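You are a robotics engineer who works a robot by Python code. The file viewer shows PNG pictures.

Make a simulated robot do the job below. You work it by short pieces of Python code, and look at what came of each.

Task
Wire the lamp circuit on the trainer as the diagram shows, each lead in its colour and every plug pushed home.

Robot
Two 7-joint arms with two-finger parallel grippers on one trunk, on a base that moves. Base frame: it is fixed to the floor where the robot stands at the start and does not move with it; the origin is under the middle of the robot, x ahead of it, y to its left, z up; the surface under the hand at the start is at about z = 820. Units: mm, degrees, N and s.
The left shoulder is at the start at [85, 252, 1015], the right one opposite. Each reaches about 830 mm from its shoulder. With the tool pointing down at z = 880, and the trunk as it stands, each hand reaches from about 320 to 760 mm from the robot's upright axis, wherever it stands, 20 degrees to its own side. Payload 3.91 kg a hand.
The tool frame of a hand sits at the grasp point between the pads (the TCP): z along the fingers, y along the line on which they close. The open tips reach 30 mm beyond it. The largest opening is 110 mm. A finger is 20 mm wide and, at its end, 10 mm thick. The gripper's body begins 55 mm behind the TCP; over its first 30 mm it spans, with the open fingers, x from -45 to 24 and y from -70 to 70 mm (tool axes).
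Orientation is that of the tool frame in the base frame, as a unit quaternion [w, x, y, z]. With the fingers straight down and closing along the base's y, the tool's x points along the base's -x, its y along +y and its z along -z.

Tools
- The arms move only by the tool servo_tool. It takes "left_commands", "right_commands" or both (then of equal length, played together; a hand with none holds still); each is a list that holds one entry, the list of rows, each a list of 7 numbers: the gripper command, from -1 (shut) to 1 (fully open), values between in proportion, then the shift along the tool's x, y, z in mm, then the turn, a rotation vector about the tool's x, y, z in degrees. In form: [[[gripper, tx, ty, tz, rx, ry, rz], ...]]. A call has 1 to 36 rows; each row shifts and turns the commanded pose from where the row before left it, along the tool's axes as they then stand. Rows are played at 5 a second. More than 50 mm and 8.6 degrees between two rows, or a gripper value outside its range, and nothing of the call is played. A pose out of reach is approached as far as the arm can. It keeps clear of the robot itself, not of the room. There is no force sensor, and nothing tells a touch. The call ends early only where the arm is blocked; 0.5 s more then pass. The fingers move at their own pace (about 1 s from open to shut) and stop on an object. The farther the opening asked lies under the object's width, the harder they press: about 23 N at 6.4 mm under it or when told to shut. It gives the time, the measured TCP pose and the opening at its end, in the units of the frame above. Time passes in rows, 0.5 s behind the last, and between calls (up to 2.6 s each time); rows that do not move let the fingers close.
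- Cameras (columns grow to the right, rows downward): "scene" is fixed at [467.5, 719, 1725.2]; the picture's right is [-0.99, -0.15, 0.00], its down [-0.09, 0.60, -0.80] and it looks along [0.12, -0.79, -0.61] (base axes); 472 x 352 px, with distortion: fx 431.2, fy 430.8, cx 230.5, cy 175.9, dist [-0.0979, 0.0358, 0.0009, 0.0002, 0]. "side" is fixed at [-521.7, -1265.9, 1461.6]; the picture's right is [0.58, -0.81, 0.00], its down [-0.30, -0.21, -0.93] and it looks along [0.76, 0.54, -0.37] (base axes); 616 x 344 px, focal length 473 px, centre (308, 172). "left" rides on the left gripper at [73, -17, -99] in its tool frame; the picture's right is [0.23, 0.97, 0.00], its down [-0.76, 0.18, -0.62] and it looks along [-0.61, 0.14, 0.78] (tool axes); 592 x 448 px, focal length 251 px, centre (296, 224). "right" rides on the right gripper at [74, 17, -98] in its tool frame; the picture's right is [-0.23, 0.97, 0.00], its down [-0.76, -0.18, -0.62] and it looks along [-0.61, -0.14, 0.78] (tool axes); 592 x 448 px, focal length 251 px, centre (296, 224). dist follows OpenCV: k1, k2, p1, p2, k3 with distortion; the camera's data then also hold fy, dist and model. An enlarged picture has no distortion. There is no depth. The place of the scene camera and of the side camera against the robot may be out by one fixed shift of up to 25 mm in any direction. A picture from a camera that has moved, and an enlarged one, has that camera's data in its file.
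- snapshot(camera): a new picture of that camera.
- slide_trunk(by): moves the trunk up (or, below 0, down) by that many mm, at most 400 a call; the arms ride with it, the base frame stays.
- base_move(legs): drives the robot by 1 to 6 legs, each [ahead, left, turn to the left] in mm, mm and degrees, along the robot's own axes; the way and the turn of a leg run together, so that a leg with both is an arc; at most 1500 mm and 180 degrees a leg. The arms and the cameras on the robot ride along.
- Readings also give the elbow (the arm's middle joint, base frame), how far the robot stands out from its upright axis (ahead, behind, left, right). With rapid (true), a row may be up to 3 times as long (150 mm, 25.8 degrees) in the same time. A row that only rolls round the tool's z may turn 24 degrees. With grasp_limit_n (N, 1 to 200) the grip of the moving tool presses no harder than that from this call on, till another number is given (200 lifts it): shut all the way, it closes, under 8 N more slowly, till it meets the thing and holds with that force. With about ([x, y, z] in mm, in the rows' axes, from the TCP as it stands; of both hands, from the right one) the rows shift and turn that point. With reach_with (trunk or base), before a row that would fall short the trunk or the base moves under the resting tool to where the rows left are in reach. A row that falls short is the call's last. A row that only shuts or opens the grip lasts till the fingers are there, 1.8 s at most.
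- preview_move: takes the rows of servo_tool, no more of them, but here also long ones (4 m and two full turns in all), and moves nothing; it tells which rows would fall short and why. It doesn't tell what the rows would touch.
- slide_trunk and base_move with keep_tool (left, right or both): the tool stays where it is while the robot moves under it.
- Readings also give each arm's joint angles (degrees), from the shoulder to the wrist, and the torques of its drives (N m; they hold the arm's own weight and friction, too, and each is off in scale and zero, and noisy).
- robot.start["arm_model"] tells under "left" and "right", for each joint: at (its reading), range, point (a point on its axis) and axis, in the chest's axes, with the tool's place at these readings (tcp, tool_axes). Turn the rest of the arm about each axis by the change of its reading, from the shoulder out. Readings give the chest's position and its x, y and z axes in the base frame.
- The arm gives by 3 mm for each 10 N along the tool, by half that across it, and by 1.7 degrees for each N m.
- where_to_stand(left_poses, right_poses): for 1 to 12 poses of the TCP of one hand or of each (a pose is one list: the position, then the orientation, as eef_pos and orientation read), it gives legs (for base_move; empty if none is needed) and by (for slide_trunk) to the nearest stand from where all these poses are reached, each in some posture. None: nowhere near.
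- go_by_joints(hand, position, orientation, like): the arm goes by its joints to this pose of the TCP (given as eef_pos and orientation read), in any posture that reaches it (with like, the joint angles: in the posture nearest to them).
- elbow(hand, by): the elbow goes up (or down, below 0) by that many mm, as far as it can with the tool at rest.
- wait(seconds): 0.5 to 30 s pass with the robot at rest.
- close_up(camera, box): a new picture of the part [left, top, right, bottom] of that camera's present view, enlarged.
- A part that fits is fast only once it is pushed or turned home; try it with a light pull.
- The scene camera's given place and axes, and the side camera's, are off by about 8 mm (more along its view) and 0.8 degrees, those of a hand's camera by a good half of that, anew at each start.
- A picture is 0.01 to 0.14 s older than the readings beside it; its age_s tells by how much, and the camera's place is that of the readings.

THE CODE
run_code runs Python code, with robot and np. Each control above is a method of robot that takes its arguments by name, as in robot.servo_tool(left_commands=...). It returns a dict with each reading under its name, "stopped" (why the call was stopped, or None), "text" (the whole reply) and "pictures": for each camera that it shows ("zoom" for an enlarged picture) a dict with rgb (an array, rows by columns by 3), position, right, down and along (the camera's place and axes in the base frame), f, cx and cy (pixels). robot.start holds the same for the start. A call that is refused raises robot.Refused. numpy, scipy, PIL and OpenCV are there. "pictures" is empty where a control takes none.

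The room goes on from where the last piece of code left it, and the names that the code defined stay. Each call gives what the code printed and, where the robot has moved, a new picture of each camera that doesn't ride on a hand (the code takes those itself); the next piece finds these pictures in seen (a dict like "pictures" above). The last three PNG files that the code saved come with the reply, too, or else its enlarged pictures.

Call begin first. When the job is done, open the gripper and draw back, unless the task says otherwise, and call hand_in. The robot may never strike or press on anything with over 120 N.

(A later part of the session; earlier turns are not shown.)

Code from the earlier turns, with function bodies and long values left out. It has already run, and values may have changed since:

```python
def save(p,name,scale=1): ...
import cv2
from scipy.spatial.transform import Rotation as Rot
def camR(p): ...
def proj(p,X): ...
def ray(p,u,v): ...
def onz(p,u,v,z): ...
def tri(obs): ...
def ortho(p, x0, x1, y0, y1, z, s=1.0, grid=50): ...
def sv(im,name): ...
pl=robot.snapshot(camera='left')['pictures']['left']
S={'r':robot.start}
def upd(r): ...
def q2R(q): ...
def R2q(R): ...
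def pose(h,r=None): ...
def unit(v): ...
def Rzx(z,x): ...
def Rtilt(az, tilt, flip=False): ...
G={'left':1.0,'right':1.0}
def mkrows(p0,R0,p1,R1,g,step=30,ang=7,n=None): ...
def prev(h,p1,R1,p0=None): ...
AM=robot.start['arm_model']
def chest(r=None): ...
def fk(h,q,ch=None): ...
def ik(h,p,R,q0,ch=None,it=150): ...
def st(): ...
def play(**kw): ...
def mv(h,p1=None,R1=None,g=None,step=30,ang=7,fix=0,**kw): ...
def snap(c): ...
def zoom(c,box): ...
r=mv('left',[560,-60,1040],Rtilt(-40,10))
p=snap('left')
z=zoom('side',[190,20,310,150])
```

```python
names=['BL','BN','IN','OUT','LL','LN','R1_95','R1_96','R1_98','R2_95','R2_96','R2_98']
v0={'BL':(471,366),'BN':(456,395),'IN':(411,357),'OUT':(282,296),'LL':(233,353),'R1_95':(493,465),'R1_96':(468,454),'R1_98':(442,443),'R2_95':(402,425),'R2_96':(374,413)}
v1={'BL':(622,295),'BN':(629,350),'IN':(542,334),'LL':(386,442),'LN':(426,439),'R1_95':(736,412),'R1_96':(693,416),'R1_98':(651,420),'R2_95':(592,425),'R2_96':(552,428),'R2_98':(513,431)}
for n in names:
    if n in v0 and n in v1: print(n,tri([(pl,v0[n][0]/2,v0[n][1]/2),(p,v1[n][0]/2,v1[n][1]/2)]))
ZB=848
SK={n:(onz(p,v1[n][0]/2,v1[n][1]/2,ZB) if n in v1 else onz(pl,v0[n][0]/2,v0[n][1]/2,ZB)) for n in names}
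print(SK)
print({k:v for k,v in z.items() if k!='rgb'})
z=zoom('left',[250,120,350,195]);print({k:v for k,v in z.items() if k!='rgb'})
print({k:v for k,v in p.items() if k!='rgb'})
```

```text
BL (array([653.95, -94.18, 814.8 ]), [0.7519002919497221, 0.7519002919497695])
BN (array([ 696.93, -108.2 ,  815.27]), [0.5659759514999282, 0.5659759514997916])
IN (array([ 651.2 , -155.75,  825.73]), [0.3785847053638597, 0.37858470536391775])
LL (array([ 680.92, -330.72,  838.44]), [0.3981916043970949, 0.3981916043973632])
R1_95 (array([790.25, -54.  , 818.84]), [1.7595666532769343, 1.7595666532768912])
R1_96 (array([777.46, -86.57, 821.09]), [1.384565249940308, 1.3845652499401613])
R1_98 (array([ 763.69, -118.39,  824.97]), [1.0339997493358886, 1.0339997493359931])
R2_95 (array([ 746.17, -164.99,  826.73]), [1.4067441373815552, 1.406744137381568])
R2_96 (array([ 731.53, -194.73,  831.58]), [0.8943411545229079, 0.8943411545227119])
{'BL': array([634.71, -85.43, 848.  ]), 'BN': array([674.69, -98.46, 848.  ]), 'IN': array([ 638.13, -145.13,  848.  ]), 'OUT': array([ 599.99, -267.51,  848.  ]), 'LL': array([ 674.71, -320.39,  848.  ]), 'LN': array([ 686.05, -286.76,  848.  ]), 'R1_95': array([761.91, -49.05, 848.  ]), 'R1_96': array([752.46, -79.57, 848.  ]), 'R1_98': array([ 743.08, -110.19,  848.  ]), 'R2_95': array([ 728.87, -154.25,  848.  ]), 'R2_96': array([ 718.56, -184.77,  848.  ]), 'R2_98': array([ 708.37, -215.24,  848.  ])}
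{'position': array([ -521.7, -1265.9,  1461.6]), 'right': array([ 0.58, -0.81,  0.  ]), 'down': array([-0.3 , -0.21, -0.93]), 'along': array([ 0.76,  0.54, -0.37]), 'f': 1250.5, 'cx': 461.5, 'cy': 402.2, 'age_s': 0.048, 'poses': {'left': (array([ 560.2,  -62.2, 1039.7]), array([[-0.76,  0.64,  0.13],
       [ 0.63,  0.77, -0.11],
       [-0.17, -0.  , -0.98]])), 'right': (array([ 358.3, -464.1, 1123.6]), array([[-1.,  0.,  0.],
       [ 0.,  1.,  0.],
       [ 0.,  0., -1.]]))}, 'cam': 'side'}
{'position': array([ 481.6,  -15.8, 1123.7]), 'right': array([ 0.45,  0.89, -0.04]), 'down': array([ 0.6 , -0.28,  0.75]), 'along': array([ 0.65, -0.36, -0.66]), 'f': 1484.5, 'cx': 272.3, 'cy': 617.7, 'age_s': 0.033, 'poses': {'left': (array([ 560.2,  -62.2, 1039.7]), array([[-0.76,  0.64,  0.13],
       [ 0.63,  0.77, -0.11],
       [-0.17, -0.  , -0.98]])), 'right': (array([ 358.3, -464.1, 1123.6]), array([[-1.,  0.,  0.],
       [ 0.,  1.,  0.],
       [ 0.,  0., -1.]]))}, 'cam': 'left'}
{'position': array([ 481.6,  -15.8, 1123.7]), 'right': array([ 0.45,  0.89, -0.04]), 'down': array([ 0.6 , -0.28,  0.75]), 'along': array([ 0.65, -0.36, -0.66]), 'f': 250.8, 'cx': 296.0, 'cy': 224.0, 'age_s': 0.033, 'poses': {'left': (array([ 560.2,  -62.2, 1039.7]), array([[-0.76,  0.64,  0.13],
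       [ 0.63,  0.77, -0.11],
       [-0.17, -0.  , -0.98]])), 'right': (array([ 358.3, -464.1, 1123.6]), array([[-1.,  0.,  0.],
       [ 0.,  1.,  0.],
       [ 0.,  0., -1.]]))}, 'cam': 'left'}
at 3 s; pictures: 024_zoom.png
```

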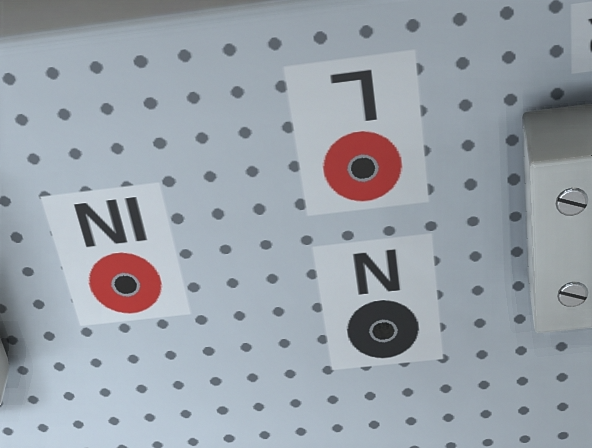

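```python
def patch(p,C,ex,ey,hw,hh,s):
    W=int(2*hw*s);H=int(2*hh*s)
    a=(np.arange(W)+.5)/s-hw; b=(np.arange(H)+.5)/s-hh
    A,B=np.meshgrid(a,b); X=np.asarray(C,float)+A.reshape(-1,1)*np.asarray(ex)+B.reshape(-1,1)*np.asarray(ey)
    uv,d=proj(p,X); uv=uv-0.5; uv[d<=0]=-100
    return cv2.remap(np.asarray(p['rgb']).astype(np.uint8),uv[:,0].reshape(H,W).astype(np.float32),uv[:,1].reshape(H,W).astype(np.float32),cv2.INTER_CUBIC)
EX=np.array([0,-1.,0]);EY=np.array([-1.,0,0])
def findsock(p,C,hw=19,s=8):
    uv,d=proj(p,C); H,W=p['rgb'].shape[:2]
    if d[0]<0 or not(0<uv[0,0]<W and 0<uv[0,1]<H): return None
    im=patch(p,C,EX,EY,hw,hw,s); g=cv2.GaussianBlur(im[:,:,1].astype(np.float32),(0,0),1.2)
    th=(np.percentile(g,75)+np.percentile(g,8))/2
    m=(g<th).astype(np.uint8)
    cs,_=cv2.findContours(m,cv2.RETR_EXTERNAL,cv2.CHAIN_APPROX_NONE); best=None
    for c in cs:
        if len(c)<100: continue
        P=c[:,0,:].astype(float); keep=np.ones(len(P),bool)
        for it in range(4):
            (cx,cy),(a,b),an=cv2.fitEllipse(P[keep].astype(np.float32))
            t=np.radians(an); D=P-[cx,cy]; u=D@[np.cos(t),np.sin(t)]; v=D@[-np.sin(t),np.cos(t)]
            e=(np.sqrt((u/(a/2+1e-6))**2+(v/(b/2+1e-6))**2)-1)*(a+b)/4
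            keep=np.abs(e)<max(1.5,np.percentile(np.abs(e),70))
            if keep.sum()<20: break
        rad=(a+b)/4/s
        if 7<rad<11.5 and max(a,b)/min(a,b)<1.2 and np.percentile(np.abs(e),85)<2.2:
            X=C+EX*((cx+.5)/s-hw)+EY*((cy+.5)/s-hw)
            if best is None or np.linalg.norm(X-C)<np.linalg.norm(best[0]-C): best=(X,rad)
    return best
OBS=[]
def collect(c,tag,ns=None,half=None):
    p0=snap(c); H,W=p0['rgb'].shape[:2]; out={}; zs=[]
    for n in ns or names:
        uv,d=proj(p0,SK[n]); u,v=uv[0]
        if d[0]<0 or not(8<u<W-8 and 8<v<H-8): continue
        if c in('left','right') and v>(225+(u-100)*0.17 if c=='left' else 225+(492-u)*0.17): continue
        m=24*p0['f']/d[0]; z=None
        for zz,b in zs:
            if b[0]<=max(0,u-m) and min(W,u+m)<=b[2] and b[1]<=max(0,v-m) and min(H,v+m)<=b[3]: z=zz
        if z is None:
            hh=max(H/9,m); hw=hh*W/H; uu=np.clip(u,hw,W-hw); vv=np.clip(v,hh,H-hh); b=[uu-hw,vv-hh,uu+hw,vv+hh]
            z=zoom(c,b); zs.append((z,b))
        f=findsock(z,SK[n])
        if f is not None:
            o=np.array(z['position']); dc=camR(z)@(f[0]-o)
            OBS.append(dict(cam=c,tag=tag,n=n,xy=dc[:2]/dc[2],o=o,R=camR(z),pose=p0['poses'].get(c),rad=f[1])); out[n]=np.round(np.r_[f[0][:2]-SK[n][:2],f[1]],1).tolist()
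    return p0,out
p0,out=collect('left','L0'); print(out)
for i,(P,R) in enumerate([([620,-90,980],Rtilt(-16,10)),([600,-200,990],Rtilt(-60,15)),([680,-130,990],Rtilt(-30,35))]):
    t=prev('left',P,R); print(t)
    if 'every row' not in t: continue
    mv('left',P,R); upd(robot.wait(seconds=0.5)); p0,out=collect('left','L%d'%(i+1)); print(out)
st(); save(p0,'a.png',2)
```

```text
{'BL': [0.6, 0.1, 8.0], 'BN': [0.7, 0.0, 8.0], 'IN': [0.9, -0.3, 8.0], 'LL': [0.5, -0.4, 8.0], 'LN': [0.3, 0.3, 8.0], 'R1_95': [1.4, -0.3, 8.0], 'R1_96': [1.0, -0.1, 8.1], 'R1_98': [0.5, 0.1, 8.1], 'R2_95': [0.4, 0.3, 8.0], 'R2_96': [0.9, 0.4, 8.0], 'R2_98': [1.2, 0.3, 8.0]}
left hand would fall short: row 3 (row 3: the arm would meet the robot's body; short by 20.0 mm and 5.0 degrees; the last pose is in reach with the trunk moved by 50.0 mm; with reach_with the robot looks for a place from which the rows are in reach)
left hand would fall short: row 2, 3, 4 (row 2: the arm would meet the robot's body; short by 19.0 mm and 3.0 degrees; no clear posture reaches the last pose from here; it does with the base 71.0 mm ahead and -71.0 to the left; it does with the tool turned by [-26.0, -15.0, 0.0] degrees about the base axes; with reach_with the robot looks for a place from which the rows are in reach)
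every row is in reach
{'LL': [0.8, 4.5, 7.9], 'LN': [0.5, 4.3, 7.9], 'R1_95': [1.6, -0.0, 8.0], 'R1_96': [1.1, 0.5, 8.0], 'R1_98': [0.6, 1.0, 8.0], 'R2_95': [0.5, 1.8, 8.0], 'R2_96': [1.0, 2.4, 7.9], 'R2_98': [1.2, 2.8, 7.9]}
left [ 678.9 -130.3  989.3] z [ 0.5  -0.29 -0.82] x [-0.71  0.41 -0.57] w 110.1 q [136 -10 -83  46  78 -70  29] elb [400.4, 164.2, 1084.6]
right [ 358.5 -464.  1123.3] z [-0.  0. -1.] x [-1.  0.  0.] w 110.0 q [  43  118   21  100  126 -111   20] elb [88.0, -540.1, 1186.1]
base [3.6, -0.5, -0.0] chest [69.3, 0.1, 1029.0] t 5.1
at 5 s; pictures: scene, side, a.png
```

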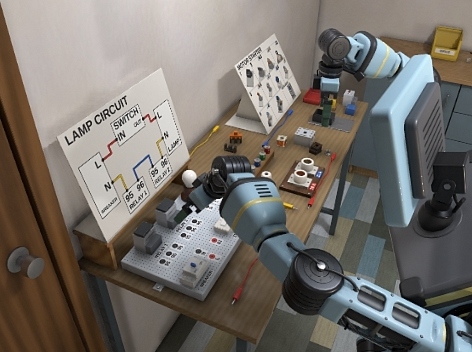

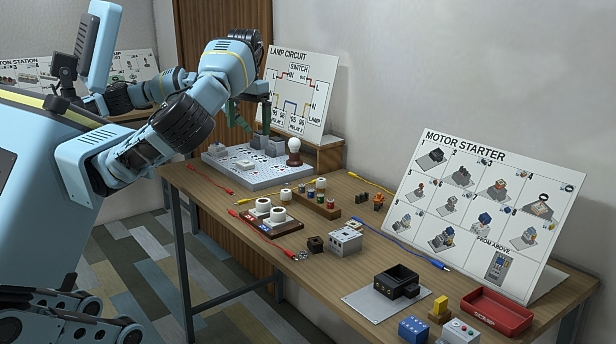

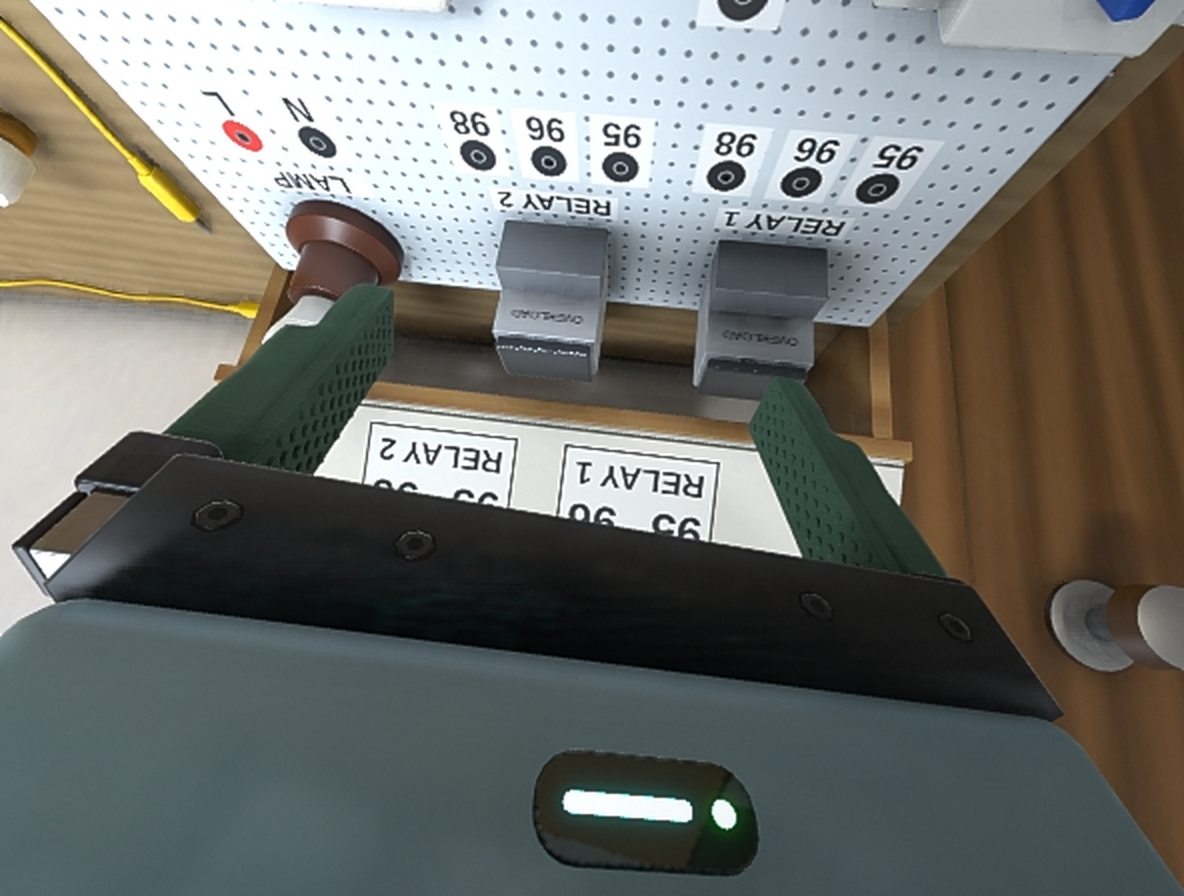

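```python
mv('left',[560,40,1050],Rtilt(-30,20)); st()
r=upd(robot.slide_trunk(by=130)); print(r['text']); 
r=upd(robot.base_move(legs=[[0,0,-17]])); print(r['text']); st()
```

```text
left [ 560.6   40.9 1051.6] z [ 0.3  -0.17 -0.94] x [-0.81  0.47 -0.34] w 110.1 q [144  20 -78  88  94 -93  39] elb [385.6, 342.9, 1124.8]
right [ 358.6 -464.1 1123.2] z [ 0.  0. -1.] x [-1.  0.  0.] w 110.0 q [  43  119   21  100  126 -111   20] elb [86.1, -538.7, 1186.5]
base [3.6, -0.5, -0.0] chest [69.2, 0.2, 1025.1] t 7.2
time: 9.3
left_eef_pos: [560.9, 42.1, 1180.6]
left_orientation: [0.168, 0.257, 0.951, -0.046]
left_gripper_width: 110.1
left_joint angles: [119.8, 12.3, -55.0, 81.8, 74.9, -109.7, 33.5]
left_joint torques: [19.86, -0.01, 6.19, 0.2, -0.15, 0.27, -0.05]
left_elbow: [390.1, 300.4, 1181.9]
right_eef_pos: [359.8, -465.6, 1252.4]
right_orientation: [-0.002, 0.0, 1.0, 0.0]
right_gripper_width: 110.0
right_joint angles: [29.8, 122.3, 21.4, 96.1, 126.8, -107.9, 17.4]
right_joint torques: [7.48, 12.37, 6.74, -3.55, 0.12, -0.12, -0.05]
right_elbow: [80.5, -526.6, 1331.7]
trunk travel left (down, up): [-405.0, 109.0]
robot x, y, heading: [3.7, -0.5, -0.0]
stands out: [610.0, 289.0, 376.0, 603.0]
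chest position: [45.3, -0.5, 1151.3]
chest axes: [[0.8966, 0.0001, -0.4428], [0.0, 1.0, 0.0001], [0.4428, -0.0001, 0.8966]]
time: 10.8
left_eef_pos: [549.2, -123.7, 1181.2]
left_orientation: [0.16, 0.394, 0.902, -0.07]
left_gripper_width: 110.1
left_joint angles: [119.9, 12.3, -55.1, 81.7, 74.9, -109.7, 33.5]
left_joint torques: [19.32, 0.67, 6.26, 1.09, -0.12, 0.33, -0.05]
left_elbow: [463.0, 172.3, 1179.2]
right_eef_pos: [208.0, -549.2, 1252.9]
right_orientation: [-0.001, 0.148, 0.989, 0.0]
right_gripper_width: 110.0
right_joint angles: [29.9, 122.3, 21.5, 96.1, 126.8, -107.9, 17.4]
right_joint torques: [6.7, 12.36, 6.61, -3.64, 0.01, -0.12, -0.06]
right_elbow: [-81.2, -528.8, 1329.9]
trunk travel left (down, up): [-405.0, 109.0]
robot x, y, heading: [2.3, 1.7, -17.3]
stands out: [610.0, 289.0, 377.0, 602.0]
chest position: [43.4, -13.2, 1150.5]
chest axes: [[0.8572, -0.2629, -0.4429], [0.2931, 0.9561, -0.0003], [0.4235, -0.1295, 0.8966]]
left [ 549.2 -123.7 1181.2] z [ 0.23 -0.25 -0.94] x [-0.64  0.69 -0.34] w 110.1 q [ 120   12  -55   82   75 -110   34] elb [463.0, 172.3, 1179.2]
right [ 208.  -549.2 1252.9] z [-0.  0. -1.] x [-0.96  0.29  0.  ] w 110.0 q [  30  122   22   96  127 -108   17] elb [-81.2, -528.8, 1329.9]
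base [2.3, 1.7, -17.3] chest [43.4, -13.2, 1150.5] t 10.8
at 11 s; pictures: scene, side
```

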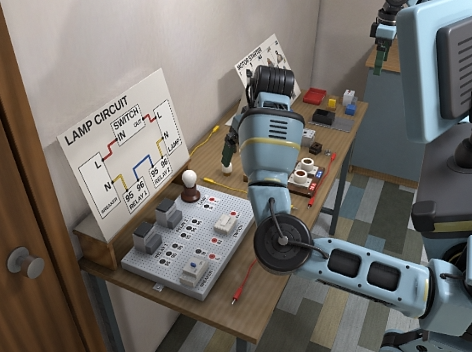

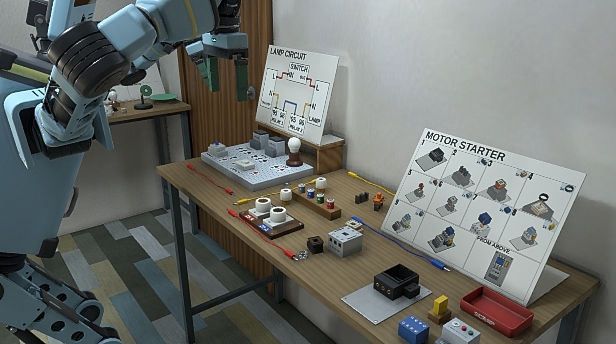

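```python
A0=-18.
U=np.array([np.cos(np.radians(A0)),np.sin(np.radians(A0)),0]);V=np.array([-U[1],U[0],0]);Z=np.array([0,0,1.])
def T(u,v,z): return U*u+V*v+Z*z
def iT(X): X=np.asarray(X); return np.array([X@U,X@V,X[2]])
def RT(az,tilt,flip=False): return Rtilt(az+A0,tilt,flip)
print({n:iT(SK[n]).round(0).tolist() for n in names})
for i,(P,R) in enumerate([(T(590,60,1040),RT(0,10)),(T(650,120,980),RT(10,10)),(T(660,100,980),RT(-50,20)),(T(640,150,990),RT(-85,15)),(T(660,0,1000),RT(-30,0)),(T(660,-20,1000),RT(35,15)),(T(690,80,990),RT(0,35))]):
    t=prev('left',P,R)
    if 'every row' not in t: print(i,t); continue
    mv('left',P,R); upd(robot.wait(seconds=0.5)); p0,out=collect('left','La%d'%(i+1)); print(i,out)
st(); save(p0,'a.png',2)
```

```text
{'BL': [630.0, 115.0, 848.0], 'BN': [672.0, 115.0, 848.0], 'IN': [652.0, 59.0, 848.0], 'OUT': [653.0, -69.0, 848.0], 'LL': [741.0, -96.0, 848.0], 'LN': [741.0, -61.0, 848.0], 'R1_95': [740.0, 189.0, 848.0], 'R1_96': [740.0, 157.0, 848.0], 'R1_98': [741.0, 125.0, 848.0], 'R2_95': [741.0, 79.0, 848.0], 'R2_96': [740.0, 46.0, 848.0], 'R2_98': [740.0, 14.0, 848.0]}
0 {'BL': [1.5, -0.9, 8.0], 'BN': [1.5, -0.7, 8.0], 'IN': [1.8, -1.0, 8.0], 'OUT': [1.9, 3.9, 8.0], 'R1_95': [2.1, -0.7, 8.0], 'R1_96': [1.7, -0.5, 8.1], 'R1_98': [1.2, -0.3, 8.1], 'R2_95': [1.2, -0.1, 8.0], 'R2_96': [1.7, 0.2, 8.0], 'R2_98': [2.0, 0.1, 8.0]}
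OFF left [-0.83 -1.53 -1.8 ] [-0.05  0.02  0.52] time: 14.0
1 {'BL': [-0.1, 0.1, 8.0], 'BN': [-0.2, 0.2, 8.0], 'IN': [0.1, -0.0, 8.0], 'LL': [-0.8, 1.3, 8.0], 'LN': [-1.0, 1.7, 8.0], 'R1_95': [0.4, 0.0, 8.0], 'R1_96': [-0.0, 0.2, 8.1], 'R1_98': [-0.6, 0.5, 8.1], 'R2_95': [-0.7, 0.8, 8.0]}
OFF left [0.9  2.55 0.9 ] [ 0.19  0.41 -0.35] time: 16.7
2 {'BL': [0.1, 0.7, 7.8], 'BN': [-0.3, 0.7, 8.0], 'IN': [0.3, 0.7, 8.0], 'LL': [-0.3, 1.2, 8.0], 'LN': [-0.6, 1.9, 8.0], 'R1_95': [-0.7, 0.2, 8.0], 'R1_96': [-0.9, 0.6, 8.0], 'R1_98': [-1.2, 1.0, 8.0], 'R2_95': [-1.0, 1.4, 8.0], 'R2_96': [-0.5, 1.7, 8.0], 'R2_98': [-0.1, 1.7, 8.0]}
3 {'BL': [0.6, 0.5, 8.0], 'BN': [0.3, 0.6, 8.0], 'IN': [0.8, 0.2, 8.0], 'LL': [-0.0, -0.2, 8.0], 'LN': [-0.3, 0.8, 8.0], 'R1_95': [-0.0, 0.4, 8.0], 'R1_96': [-0.3, 0.7, 8.1], 'R1_98': [-0.7, 0.9, 8.1], 'R2_95': [-0.5, 1.2, 8.0], 'R2_96': [0.1, 1.3, 8.0], 'R2_98': [0.4, 1.1, 8.0]}
4 left hand would fall short: row 8 (row 8: the arm is stretched; short by 15.0 mm and 6.0 degrees; no clear posture reaches the last pose from here; it does with the base 100.0 mm ahead and 0.0 to the left; it does with the tool turned by [-2.0, -30.0, 0.0] degrees about the base axes; with reach_with the robot looks for a place from which the rows are in reach)
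OFF left [ 1.62 -1.57  1.3 ] [ 0.21 -0.13  1.5 ] time: 23.3
5 {'BL': [3.5, -1.3, 8.0], 'BN': [3.5, -1.1, 8.0], 'IN': [3.6, -1.6, 8.0], 'OUT': [3.3, 3.4, 7.8], 'LL': [2.4, -0.2, 8.0], 'LN': [2.2, 0.2, 8.0], 'R1_95': [4.3, -0.8, 8.0], 'R1_96': [3.8, -0.7, 8.1], 'R1_98': [3.1, -0.6, 8.1], 'R2_95': [2.8, -0.4, 8.0], 'R2_96': [3.2, -0.2, 8.0], 'R2_98': [3.3, -0.3, 8.0]}
OFF left [-1.65 -2.34 -0.9 ] [ 0.09  0.1  -0.24] time: 25.3
6 {'LL': [0.7, 1.4, 7.8], 'LN': [0.5, 1.5, 8.0], 'R1_95': [2.3, -1.2, 8.0], 'R1_96': [1.7, -1.0, 8.1], 'R1_98': [1.1, -0.7, 8.1], 'R2_95': [0.9, -0.3, 8.0], 'R2_96': [1.2, 0.1, 8.0], 'R2_98': [1.4, 0.4, 8.0]}
left [ 682.5 -135.2  990.9] z [ 0.55 -0.18 -0.82] x [-0.78  0.25 -0.57] w 110.1 q [114  16 -84  73  56 -75  59] elb [466.2, 184.2, 1127.2]
right [ 207.3 -548.6 1252.2] z [ 0. -0. -1.] x [-0.96  0.29 -0.  ] w 110.0 q [  30  122   22   96  127 -108   17] elb [-78.4, -527.1, 1330.7]
base [2.2, 1.7, -17.4] chest [44.3, -14.6, 1148.9] t 25.8
at 26 s; pictures: scene, side, a.png
```

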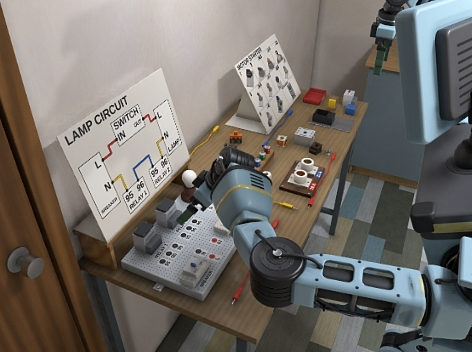

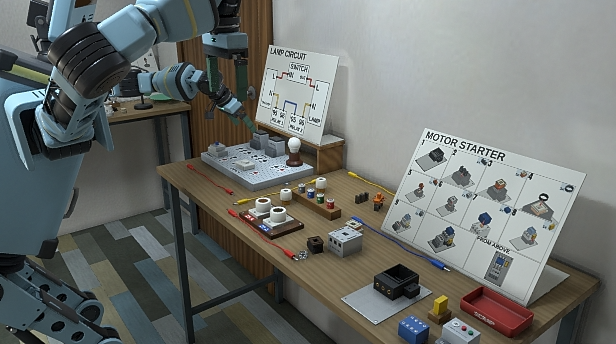

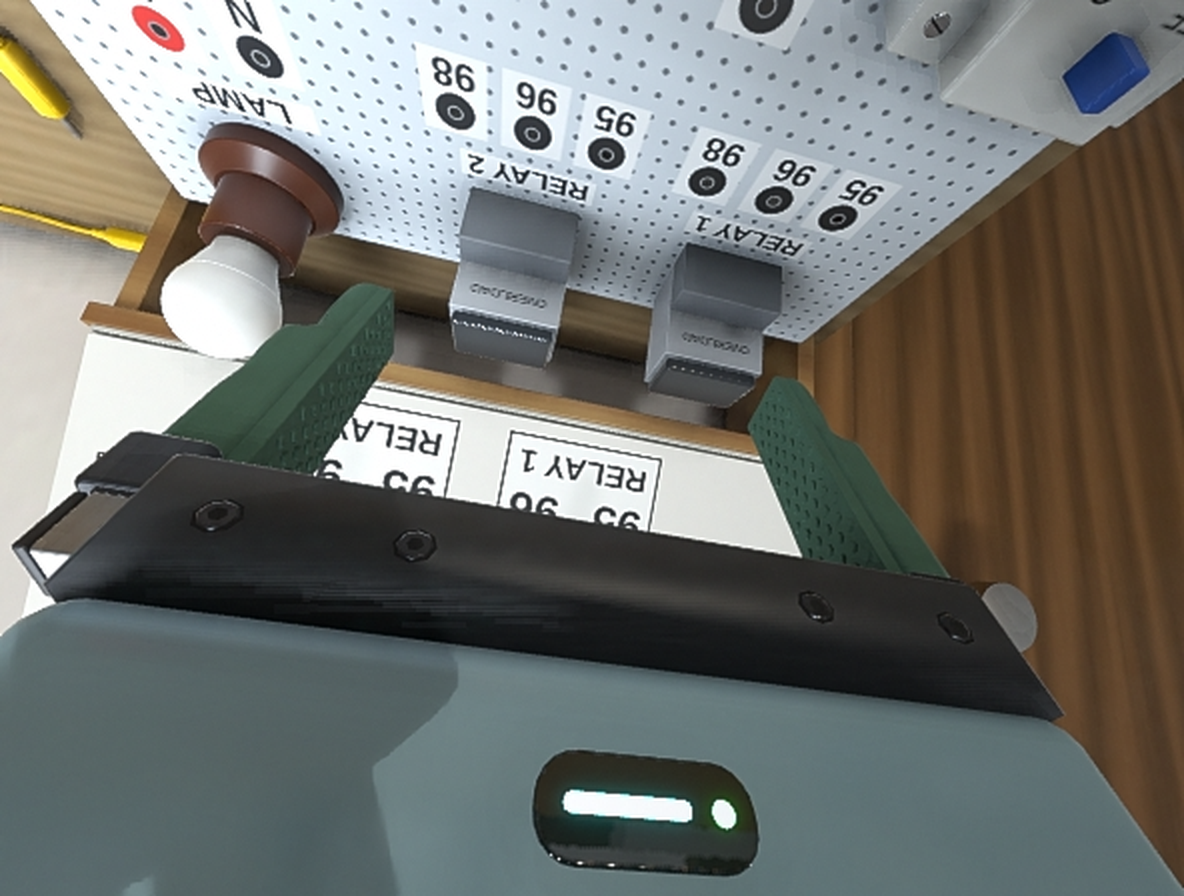

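```python
mv('left',T(520,300,1080),RT(-30,25))
mv('right',T(520,-250,1130),RT(20,20)); st()
for i,(P,R) in enumerate([(T(580,-50,1040),RT(10,15)),(T(630,-20,990),RT(50,20)),(T(620,-70,990),RT(85,15)),(T(640,-60,980),RT(-10,12)),(T(640,60,1000),RT(-25,25)),(T(680,20,990),RT(15,35)),(T(640,30,1000),RT(60,35))]):
    t=prev('right',P,R)
    if 'every row' not in t: print(i,t); continue
    mv('right',P,R); upd(robot.wait(seconds=0.5)); p0,out=collect('right','Ra%d'%(i+1)); print(i,out)
save(p0,'a.png',2)
mv('right',T(520,-200,1080),RT(20,20)); st()
p0,out=collect('scene','S'); print(out)
p0,out=collect('side','D'); print(out)
```

```text
OFF right [ 0.2   1.45 -2.5 ] [-0.25  0.14  0.1 ] time: 30.7
left [ 585.8  123.6 1081.4] z [ 0.28 -0.31 -0.91] x [-0.61  0.68 -0.42] w 110.1 q [118  62 -72 110  90 -84  17] elb [389.1, 438.1, 1154.7]
right [ 417.1 -399.9 1132.5] z [ 0.34  0.02 -0.94] x [-0.94 -0.03 -0.34] w 110.0 q [ -4 136  41 107 119 -61  26] elb [66.2, -508.2, 1348.8]
base [2.2, 1.7, -17.4] chest [42.5, -13.7, 1151.4] t 30.7
0 right hand would fall short: row 4, 5, 6 (row 4: joint 2 at its end (1 is at the shoulder); short by 8.0 mm and 0.0 degrees; another posture of the arm reaches the last pose; with reach_with the robot looks for a place from which the rows are in reach)
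1 right hand would fall short: row 5, 6, 7 (row 5: joint 2 at its end (1 is at the shoulder); short by 32.0 mm and 3.0 degrees; another posture of the arm reaches the last pose; with reach_with the robot looks for a place from which the rows are in reach)
2 right hand would fall short: row 7, 8, 9 (row 7: joint 2 at its end (1 is at the shoulder); short by 21.0 mm and 5.0 degrees; another posture of the arm reaches the last pose; with reach_with the robot looks for a place from which the rows are in reach)
3 right hand would fall short: row 4, 5, 6, 7 (row 4: joint 2 at its end (1 is at the shoulder); short by 8.0 mm and 1.0 degrees; another posture of the arm reaches the last pose; with reach_with the robot looks for a place from which the rows are in reach)
4 right hand would fall short: row 4, 5, 6, 7, 8 (row 4: joint 2 at its end (1 is at the shoulder); short by 41.0 mm and 5.0 degrees; another posture of the arm reaches the last pose; with reach_with the robot looks for a place from which the rows are in reach)
5 right hand would fall short: row 5, 6, 7, 8 (row 5: joint 2 at its end (1 is at the shoulder); short by 41.0 mm and 2.0 degrees; another posture of the arm reaches the last pose; with reach_with the robot looks for a place from which the rows are in reach)
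6 right hand would fall short: row 5, 6, 7, 8 (row 5: joint 2 at its end (1 is at the shoulder); short by 4.0 mm and 0.0 degrees; another posture of the arm reaches the last pose; with reach_with the robot looks for a place from which the rows are in reach)
left [ 587.7  125.2 1082.7] z [ 0.28 -0.31 -0.91] x [-0.61  0.68 -0.42] w 110.1 q [118  62 -72 110  90 -84  17] elb [389.1, 438.1, 1154.7]
right [ 432.6 -351.2 1077.6] z [ 0.34  0.01 -0.94] x [-0.94 -0.03 -0.34] w 110.0 q [-16 138  50 112 107 -59  40] elb [113.1, -510.4, 1319.3]
base [2.2, 1.7, -17.4] chest [42.6, -13.7, 1151.2] t 31.7
{'R1_95': [-9.6, -0.2, 8.1], 'R1_96': [-9.6, -0.3, 8.1], 'R2_95': [-9.2, -0.1, 8.0], 'R2_96': [-8.4, -0.1, 8.1]}
{}
at 32 s; pictures: scene, side, a.png
```

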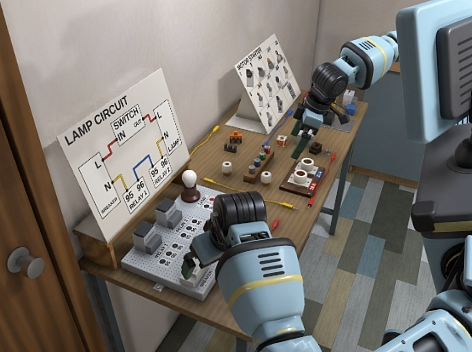

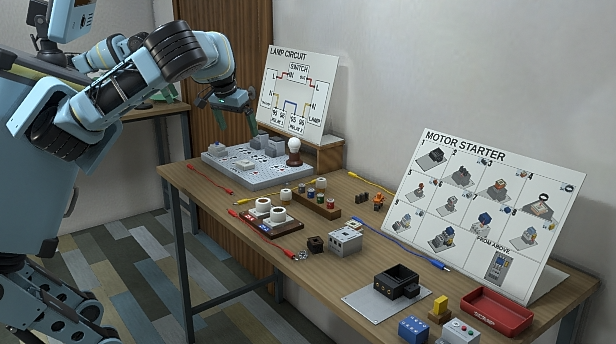

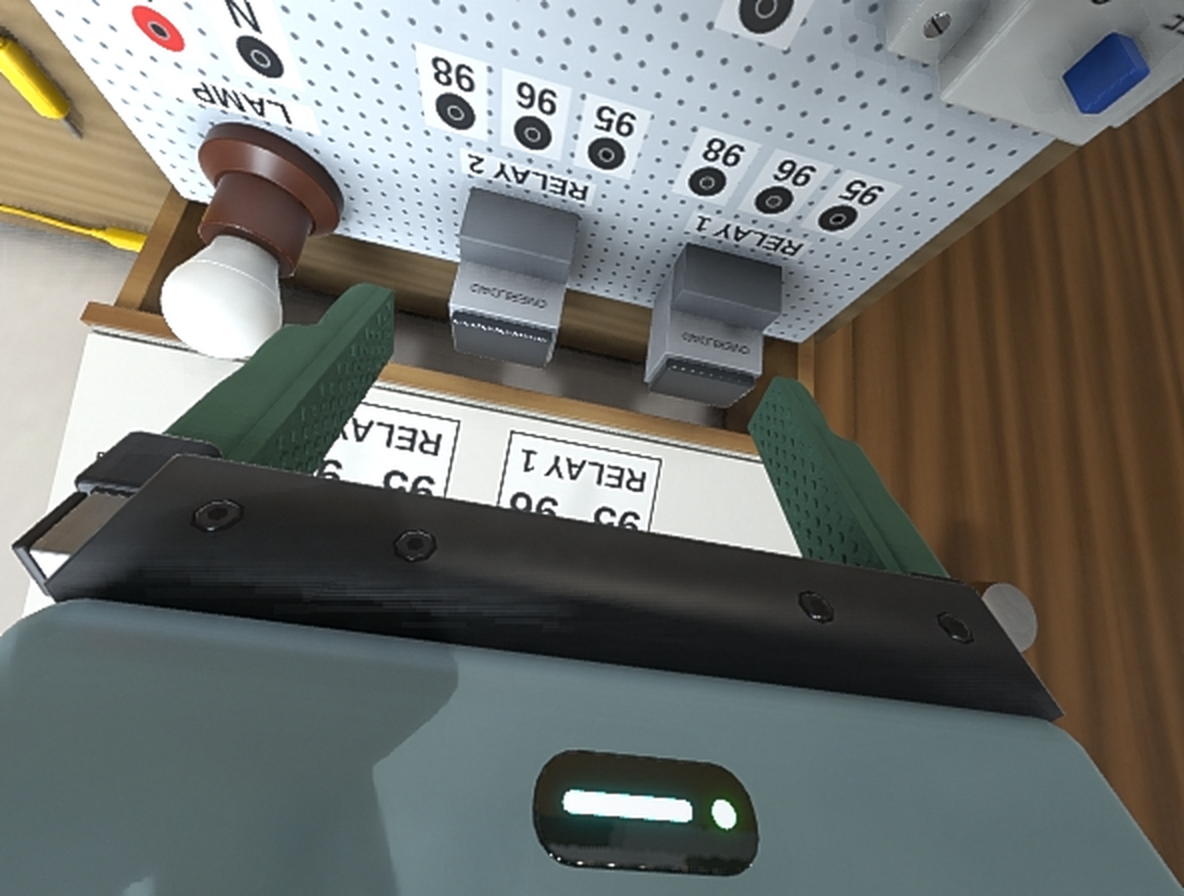

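```python
P,R=T(520,-250,1130),RT(20,25)
q0=np.array(S['r']['right_joint angles'])
for seed in ([118,50,-72,105,90,-84,0],[90,70,-50,105,90,-84,0],[60,90,-20,105,100,-84,0]):
    q,e,ea,pts=ik('right',P,R,seed); print(q.round(0),e,ea,iT(pts[3]))
q,e,ea,pts=ik('right',P,R,[118,50,-72,105,90,-84,0])
for s in np.linspace(0,1,7):
    pp,RR,pts,_=fk('right',q0+(q-q0)*s); print(iT(pp),iT(pts[3]),iT(pts[5]))
```

```text
[120.  55. -66. 111.  87. -95.  37.] 2.4116620165382783e-13 4.497415617084414e-14 [ 283.07 -504.77 1169.8 ]
[120.  55. -66. 111.  87. -95.  37.] 4.0990372275064023e-13 2.4717104619814566e-14 [ 283.07 -504.77 1169.79]
[120.  55. -66. 111.  87. -95.  37.] 4.0194366942304643e-13 5.872388826519068e-15 [ 283.07 -504.77 1169.79]
[ 520.31 -202.06 1078.41] [ 263.68 -452.14 1323.04] [ 459.66 -222.96 1257.19]
[ 510.96 -363.77 1136.35] [ 164.06 -515.62 1322.51] [ 427.9  -356.18 1307.  ]
[ 470.93 -463.54 1136.63] [  95.13 -560.59 1266.2 ] [ 383.15 -456.58 1304.93]
[ 456.66 -482.53 1099.02] [  83.99 -582.33 1186.37] [ 369.94 -498.86 1267.22]
[ 478.63 -430.78 1073.11] [ 131.37 -578.95 1125.48] [ 398.2  -473.92 1239.69]
[ 508.39 -340.26 1086.21] [ 211.24 -551.76 1116.82] [ 436.49 -391.69 1254.33]
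[ 520. -250. 1130.] [ 283.07 -504.77 1169.8 ] [ 444.61 -277.49 1302.16]
at 32 s; pictures: none, as the robot has not moved
```

```python
def gj(h,P,R,like=None):
    kw={} if like is None else {'like':[float(x) for x in like]}
    r=upd(robot.go_by_joints(hand=h,position=[float(x) for x in P],orientation=R2q(R),**kw))
    if r['stopped']: print('STOPPED',r['stopped'])
    return r
mv('right',T(520,-250,1140),RT(20,20))
gj('right',T(520,-250,1160),R,q); st()
mv('left',T(470,380,1100),RT(-20,20))
for i,(P,R) in enumerate([(T(580,-50,1040),RT(10,15)),(T(630,-20,990),RT(50,20)),(T(620,-70,990),RT(85,15)),(T(640,-60,980),RT(-10,12)),(T(640,60,1000),RT(-25,25)),(T(680,20,990),RT(15,35)),(T(640,30,1000),RT(60,35))]):
    t=prev('right',P,R)
    if 'every row' not in t: print(i,t); continue
    mv('right',P,R); upd(robot.wait(seconds=0.5)); p0,out=collect('right','Ra%d'%(i+1)); print(i,out)
save(p0,'a.png',2)
mv('right',T(520,-200,1080),RT(20,20)); st()
p0,out=collect('scene','S2'); print(out)
```

```text
OFF right [3.6  0.25 0.2 ] [ 0.05  0.4  -0.32] time: 32.7
left [ 587.6  125.3 1082.2] z [ 0.28 -0.31 -0.91] x [-0.6   0.68 -0.42] w 110.1 q [118  62 -73 110  90 -84  17] elb [389.1, 437.5, 1157.5]
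right [ 416.8 -399.3 1160.7] z [ 0.42  0.01 -0.91] x [-0.91 -0.03 -0.42] w 110.0 q [ 120   53  -62  108   88 -100   36] elb [125.4, -560.9, 1175.3]
base [2.2, 1.7, -17.4] chest [42.5, -13.2, 1153.3] t 38.2
OFF right [ 2.96 -0.38 -0.1 ] [ 0.12 -0.15 -0.23] time: 41.6
0 {'BL': [-1.3, -7.6, 7.7], 'BN': [-2.3, -6.7, 7.7], 'IN': [-0.6, -6.1, 7.7], 'OUT': [1.5, 1.6, 7.7], 'LL': [-0.5, 0.1, 7.7], 'LN': [-1.4, -0.2, 7.7], 'R1_95': [-4.6, -7.1, 7.6], 'R2_96': [-2.7, -3.0, 7.6], 'R2_98': [-1.8, -2.3, 7.7]}
OFF right [-3.11 -1.1  -0.8 ] [-0.06  0.1   0.06] time: 43.7
1 {'BN': [1.0, -5.6, 7.6], 'IN': [3.0, -4.6, 7.7], 'OUT': [5.3, 4.1, 7.7], 'LL': [2.5, 3.1, 7.7], 'LN': [1.6, 2.5, 7.7], 'R1_95': [-2.3, -6.6, 7.5], 'R1_96': [-2.1, -5.4, 7.6], 'R1_98': [-2.0, -4.1, 7.6], 'R2_95': [-1.1, -2.4, 7.6], 'R2_96': [0.0, -1.2, 7.6], 'R2_98': [0.9, -0.2, 7.6]}
2 {'BL': [1.2, -9.2, 7.5], 'BN': [-0.3, -8.1, 7.5], 'IN': [1.8, -7.0, 7.6], 'OUT': [4.5, 2.3, 7.6], 'LL': [1.2, 1.8, 7.6], 'LN': [0.2, 1.0, 7.6], 'R1_96': [-3.8, -7.8, 7.5], 'R1_98': [-3.6, -6.5, 7.5], 'R2_95': [-2.7, -4.6, 7.5], 'R2_96': [-1.5, -3.2, 7.5], 'R2_98': [-0.6, -2.1, 7.6]}
3 {'BN': [-4.8, -8.3, 7.6], 'IN': [-2.4, -7.1, 7.6], 'OUT': [0.6, 2.0, 7.7], 'LL': [-2.2, 1.3, 7.6], 'LN': [-3.4, 0.7, 7.6], 'R1_96': [-8.3, -7.9, 7.7], 'R1_98': [-8.0, -6.5, 7.7], 'R2_95': [-6.8, -4.6, 7.6], 'R2_96': [-5.5, -3.3, 7.6]}
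4 {'BN': [-2.7, -5.8, 7.7], 'IN': [-0.6, -4.7, 7.7], 'OUT': [1.8, 3.8, 7.7], 'LL': [-1.0, 2.5, 7.6], 'LN': [-1.9, 2.0, 7.6], 'R1_95': [-6.2, -7.0, 7.7], 'R1_96': [-5.9, -5.7, 7.7], 'R1_98': [-5.7, -4.4, 7.7], 'R2_95': [-4.8, -2.7, 7.7], 'R2_96': [-3.6, -1.5, 7.6], 'R2_98': [-2.7, -0.5, 7.6]}
OFF right [-2.2   1.79 -0.4 ] [-0.07  0.06 -0.5 ] time: 53.5
5 {'LL': [3.1, 3.7, 7.6], 'LN': [2.1, 2.8, 7.6], 'R1_95': [-2.7, -8.7, 7.6], 'R1_96': [-2.4, -7.2, 7.6], 'R1_98': [-2.1, -5.7, 7.6], 'R2_95': [-1.1, -3.5, 7.6], 'R2_96': [0.1, -2.0, 7.6], 'R2_98': [1.2, -0.6, 7.6]}
6 {'BL': [5.5, -6.0, 7.6], 'BN': [3.9, -5.1, 7.6], 'IN': [6.0, -3.9, 7.7], 'LN': [4.2, 3.7, 7.6], 'R1_95': [0.5, -6.2, 7.5], 'R1_96': [0.7, -4.9, 7.6], 'R1_98': [0.7, -3.6, 7.6], 'R2_95': [1.6, -1.8, 7.6], 'R2_96': [2.7, -0.4, 7.6], 'R2_98': [3.6, 0.7, 7.7]}
left [ 563.5  214.9 1100.2] z [ 0.27 -0.21 -0.94] x [-0.74  0.58 -0.34] w 110.1 q [121  74 -72 113  94 -92  20] elb [339.7, 485.1, 1166.0]
right [ 431.7 -350.3 1079. ] z [ 0.34  0.02 -0.94] x [-0.94 -0.04 -0.34] w 110.0 q [122  49 -78 112  86 -90  43] elb [146.4, -552.0, 1179.7]
base [2.2, 1.7, -17.4] chest [41.5, -14.1, 1153.9] t 58.8
{'LN': [-8.8, -3.9, 8.0], 'R1_95': [-9.6, -0.2, 8.1], 'R1_96': [-9.6, -0.3, 8.1], 'R2_95': [-9.2, -0.1, 8.0], 'R2_96': [-8.4, -0.1, 8.1]}
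at 59 s; pictures: scene, side, a.png
```

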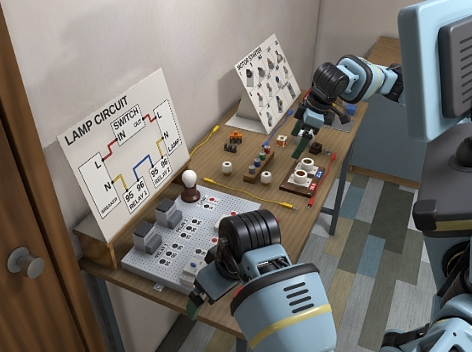

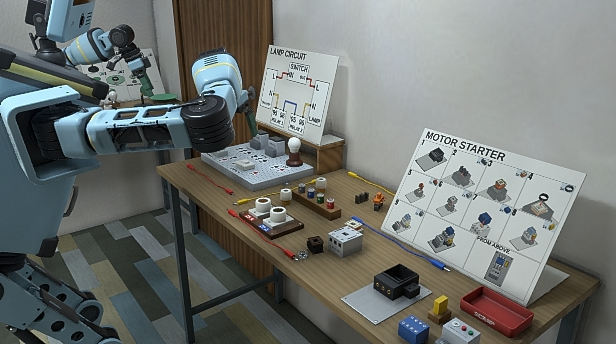

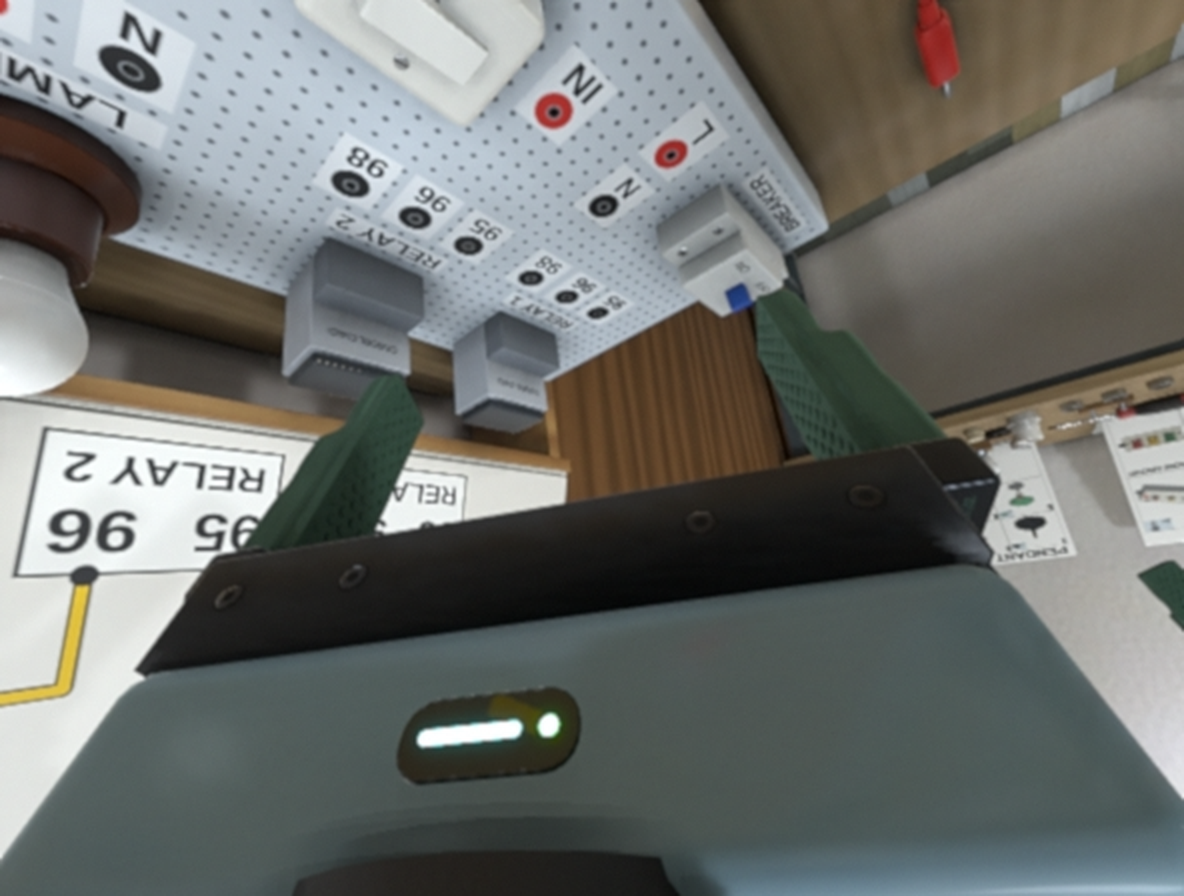

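```python
from scipy.optimize import least_squares
def bundle(OBS,usef=False,sp=0.3,sa=0.06):
    cams=['left','right','scene']; tags=sorted({o['tag'] for o in OBS if o['cam']!='scene'})
    n0=21+2*len(names)+1
    def unpack(x):
        C={c:x[7*i:7*i+7] for i,c in enumerate(cams)}
        K={n:np.r_[x[21+2*i:23+2*i],x[n0-1]] for i,n in enumerate(names)}
        Tg={t:x[n0+6*i:n0+6*i+6] for i,t in enumerate(tags)}
        return C,K,Tg
    def res(x,raw=False):
        C,K,Tg=unpack(x); out=[]
        dR={c:Rot.from_rotvec(np.radians(C[c][3:6])).as_matrix() for c in cams}
        tR={t:Rot.from_rotvec(np.radians(Tg[t][3:])).as_matrix() for t in tags}
        for o in OBS:
            c=o['cam']; R=dR[c]@o['R']; pos=o['o']+o['R'].T@C[c][:3]; X=K[o['n']]
            if c!='scene': X=o['pose'][0]+tR[o['tag']]@(X-o['pose'][0])+Tg[o['tag']][:3]
            d=R@(X-pos); out+=list((d[:2]/d[2]*(1+C[c][6]/100)-o['xy'])*d[2]/(0.1 if c!='scene' else 0.3))
        if raw: return np.array(out)
        for c in cams: out+=list(C[c][:3]/(5 if c!='scene' else 15))+list(C[c][3:6]/(0.5 if c!='scene' else 0.8))+[C[c][6]/(1 if usef else 1e-3)]
        for t in tags: out+=list(Tg[t][:3]/sp)+list(Tg[t][3:]/sa)
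        return np.array(out)
    x0=np.r_[np.zeros(21),np.concatenate([SK[n][:2] for n in names]),ZB,np.zeros(6*len(tags))]
    s=least_squares(res,x0,loss='soft_l1',f_scale=2)
    C,K,Tg=unpack(s.x); rr=res(s.x,True)
    print('rms',np.sqrt(np.mean(rr**2))*0.1,'cost',s.cost); sd=np.sqrt(np.diag(np.linalg.inv(s.jac.T@s.jac)))
    for i,c in enumerate(cams): print(c,C[c],'sd',sd[7*i:7*i+7])
    print('zb',s.x[n0-1],sd[n0-1])
    return C,K,Tg
C1,K1,Tg=bundle(OBS); 
for t in Tg: print(t,Tg[t])
for n in names: print(n,iT(K1[n]))
C2,K2,Tg2=bundle(OBS,True)
```

```text
rms 0.03635070697206457 cost 89.16803368747148
left [-0.57  3.89 -0.45 -0.38 -0.46  0.35 -0.  ] sd [0.37 0.68 0.42 0.04 0.07 0.05 0.  ]
right [ 4.59  6.41 -9.54 -0.15  0.06 -0.04  0.  ] sd [0.33 0.7  0.42 0.04 0.07 0.05 0.  ]
scene [  3.94 -14.46  -0.47   0.63   0.63  -0.28   0.  ] sd [11.03 12.03  6.13  0.49  0.44  0.45  0.  ]
zb 849.8362872555338 0.9642954506823297
L0 [-0.08  1.09  0.26  0.02 -0.04 -0.02]
L3 [ 0.43  0.2  -0.88  0.08 -0.03 -0.02]
La1 [ 0.27  0.23  0.05 -0.01 -0.02  0.09]
La2 [-0.55  0.45  0.37  0.03  0.01  0.01]
La3 [-0.64 -0.03 -0.36 -0.01  0.03  0.01]
La4 [ 0.02 -0.73 -0.16  0.03  0.02  0.03]
La6 [ 0.78 -0.32  0.22 -0.04 -0.03 -0.03]
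La7 [-0.22 -1.2   0.25  0.   -0.01 -0.05]
Ra1 [-0.25  0.1   0.93  0.06 -0.08  0.02]
Ra2 [ 0.07  0.92  0.48  0.01 -0.01  0.01]
Ra3 [-0.25  0.02 -0.64 -0.04 -0.    0.02]
Ra4 [ 0.43  0.23  0.18 -0.02 -0.02  0.13]
Ra5 [-0.39 -0.98  0.25 -0.02  0.01 -0.08]
Ra6 [-0.02  0.28 -1.29  0.04  0.02 -0.01]
Ra7 [ 0.61 -1.27 -0.48 -0.03  0.01 -0.07]
BL [631.34 115.36 849.84]
BN [673.23 115.75 849.84]
IN [653.81  59.71 849.84]
OUT [654.96 -63.93 849.84]
LL [743.05 -94.06 849.84]
LN [742.71 -58.16 849.84]
R1_95 [740.38 190.16 849.84]
R1_96 [740.68 158.35 849.84]
R1_98 [740.98 126.45 849.84]
R2_95 [741.41  80.47 849.84]
R2_96 [741.72  48.67 849.84]
R2_98 [742.01  16.65 849.84]
rms 0.03596875128961894 cost 88.6398100152792
left [-0.57  3.91 -0.38 -0.38 -0.46  0.35 -0.03] sd [0.37 0.68 0.46 0.04 0.07 0.05 0.1 ]
right [ 4.57  6.47 -9.69 -0.16  0.05 -0.04  0.07] sd [0.33 0.7  0.46 0.04 0.07 0.05 0.09]
scene [  3.08 -13.21  -4.51   0.58   0.59  -0.29   0.48] sd [11.1  12.06  9.75  0.49  0.45  0.45  0.87]
zb 849.8919231627418 0.9585041874334896
at 59 s; pictures: none, as the robot has not moved
```

```python
CAL={c:C1[c].copy() for c in C1}; SK=K1; ZB=float(K1['BL'][2])
def corr(p,c):
    if c in CAL:
        R=camR(p); p['nom']=(np.array(p['position']),R.copy())
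        p['position']=np.array(p['position'])+R.T@CAL[c][:3]; R=Rot.from_rotvec(np.radians(CAL[c][3:6])).as_matrix()@R
        p['right'],p['down'],p['along']=R
    p['poses']={h:pose(h) for h in('left','right')}; p['cam']=c
    return p
def snap(c): return corr(robot.snapshot(camera=c)['pictures'][c],c)
def zoom(c,box): return corr(robot.close_up(camera=c,box=[int(round(b)) for b in box])['pictures']['zoom'],c)
SZ={'left':(592,448),'right':(592,448),'scene':(472,352),'side':(616,344)}
def zat(c,X,mm=40,p0=None):
    p0=p0 or snap(c); uv,d=proj(p0,X); W,H=SZ[c]; hh=np.clip(mm*p0['f']/d[0],H/12,H/2); hw=hh*W/H
    u=np.clip(uv[0,0],hw,W-hw); v=np.clip(uv[0,1],hh,H-hh)
    return zoom(c,[u-hw,v-hh,u+hw,v+hh])
def big(p,s=2): return cv2.resize(np.asarray(p['rgb']).astype(np.uint8),None,fx=s,fy=s,interpolation=cv2.INTER_CUBIC)
def dl(im,p,A,B,col=(255,0,255),s=2):
    uv,d=proj(p,[A,B])
    if d.min()>0: cv2.line(im,tuple(int(round((x*s-.5)*16)) for x in uv[0]),tuple(int(round((x*s-.5)*16)) for x in uv[1]),col,1,cv2.LINE_AA,4)
def dx(im,p,A,col=(255,0,255),s=2,m=8):
    uv,d=proj(p,[A]); 
    if d[0]>0: cv2.drawMarker(im,tuple(int(round(x*s-.5)) for x in uv[0]),col,cv2.MARKER_CROSS,m,1)
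def dfing(im,p,h,w=None,s=2,PR=None):
    P,R=PR or p['poses'][h]; w=S['r'][h+'_gripper_width'] if w is None else w
    for sg in(-1,1):
        c=lambda x,y,z:P+R@np.array([x,sg*(w/2+y),z])
        for x in(-10,10):
            for y in(0,10): dl(im,p,c(x,y,30),c(x,y,-20 if y==0 else 10),s=s)
            dl(im,p,c(x,0,30),c(x,10,30),s=s)
        for y in(0,10): dl(im,p,c(-10,y,30),c(10,y,30),s=s)
for h,nm in(('left','a.png'),('right','b.png')):
    P,R=pose(h); ims=[]
    for sg in(-1,1):
        z=zat(h,P+R@[0,sg*58,18],25); im=big(z,1.3); dfing(im,z,h,s=1.3); ims.append(im)
    sv(np.hstack(ims),nm)
    p=snap(h); print(h,R.T@(p['position']-P),R.T@(p['nom'][0]-P))
```

```text
left [  72.28  -17.58 -100.34] [ 75.1  -17.65 -97.56]
right [  73.57   21.59 -108.33] [ 73.71  16.89 -96.88]
at 59 s; pictures: a.png, b.png
```

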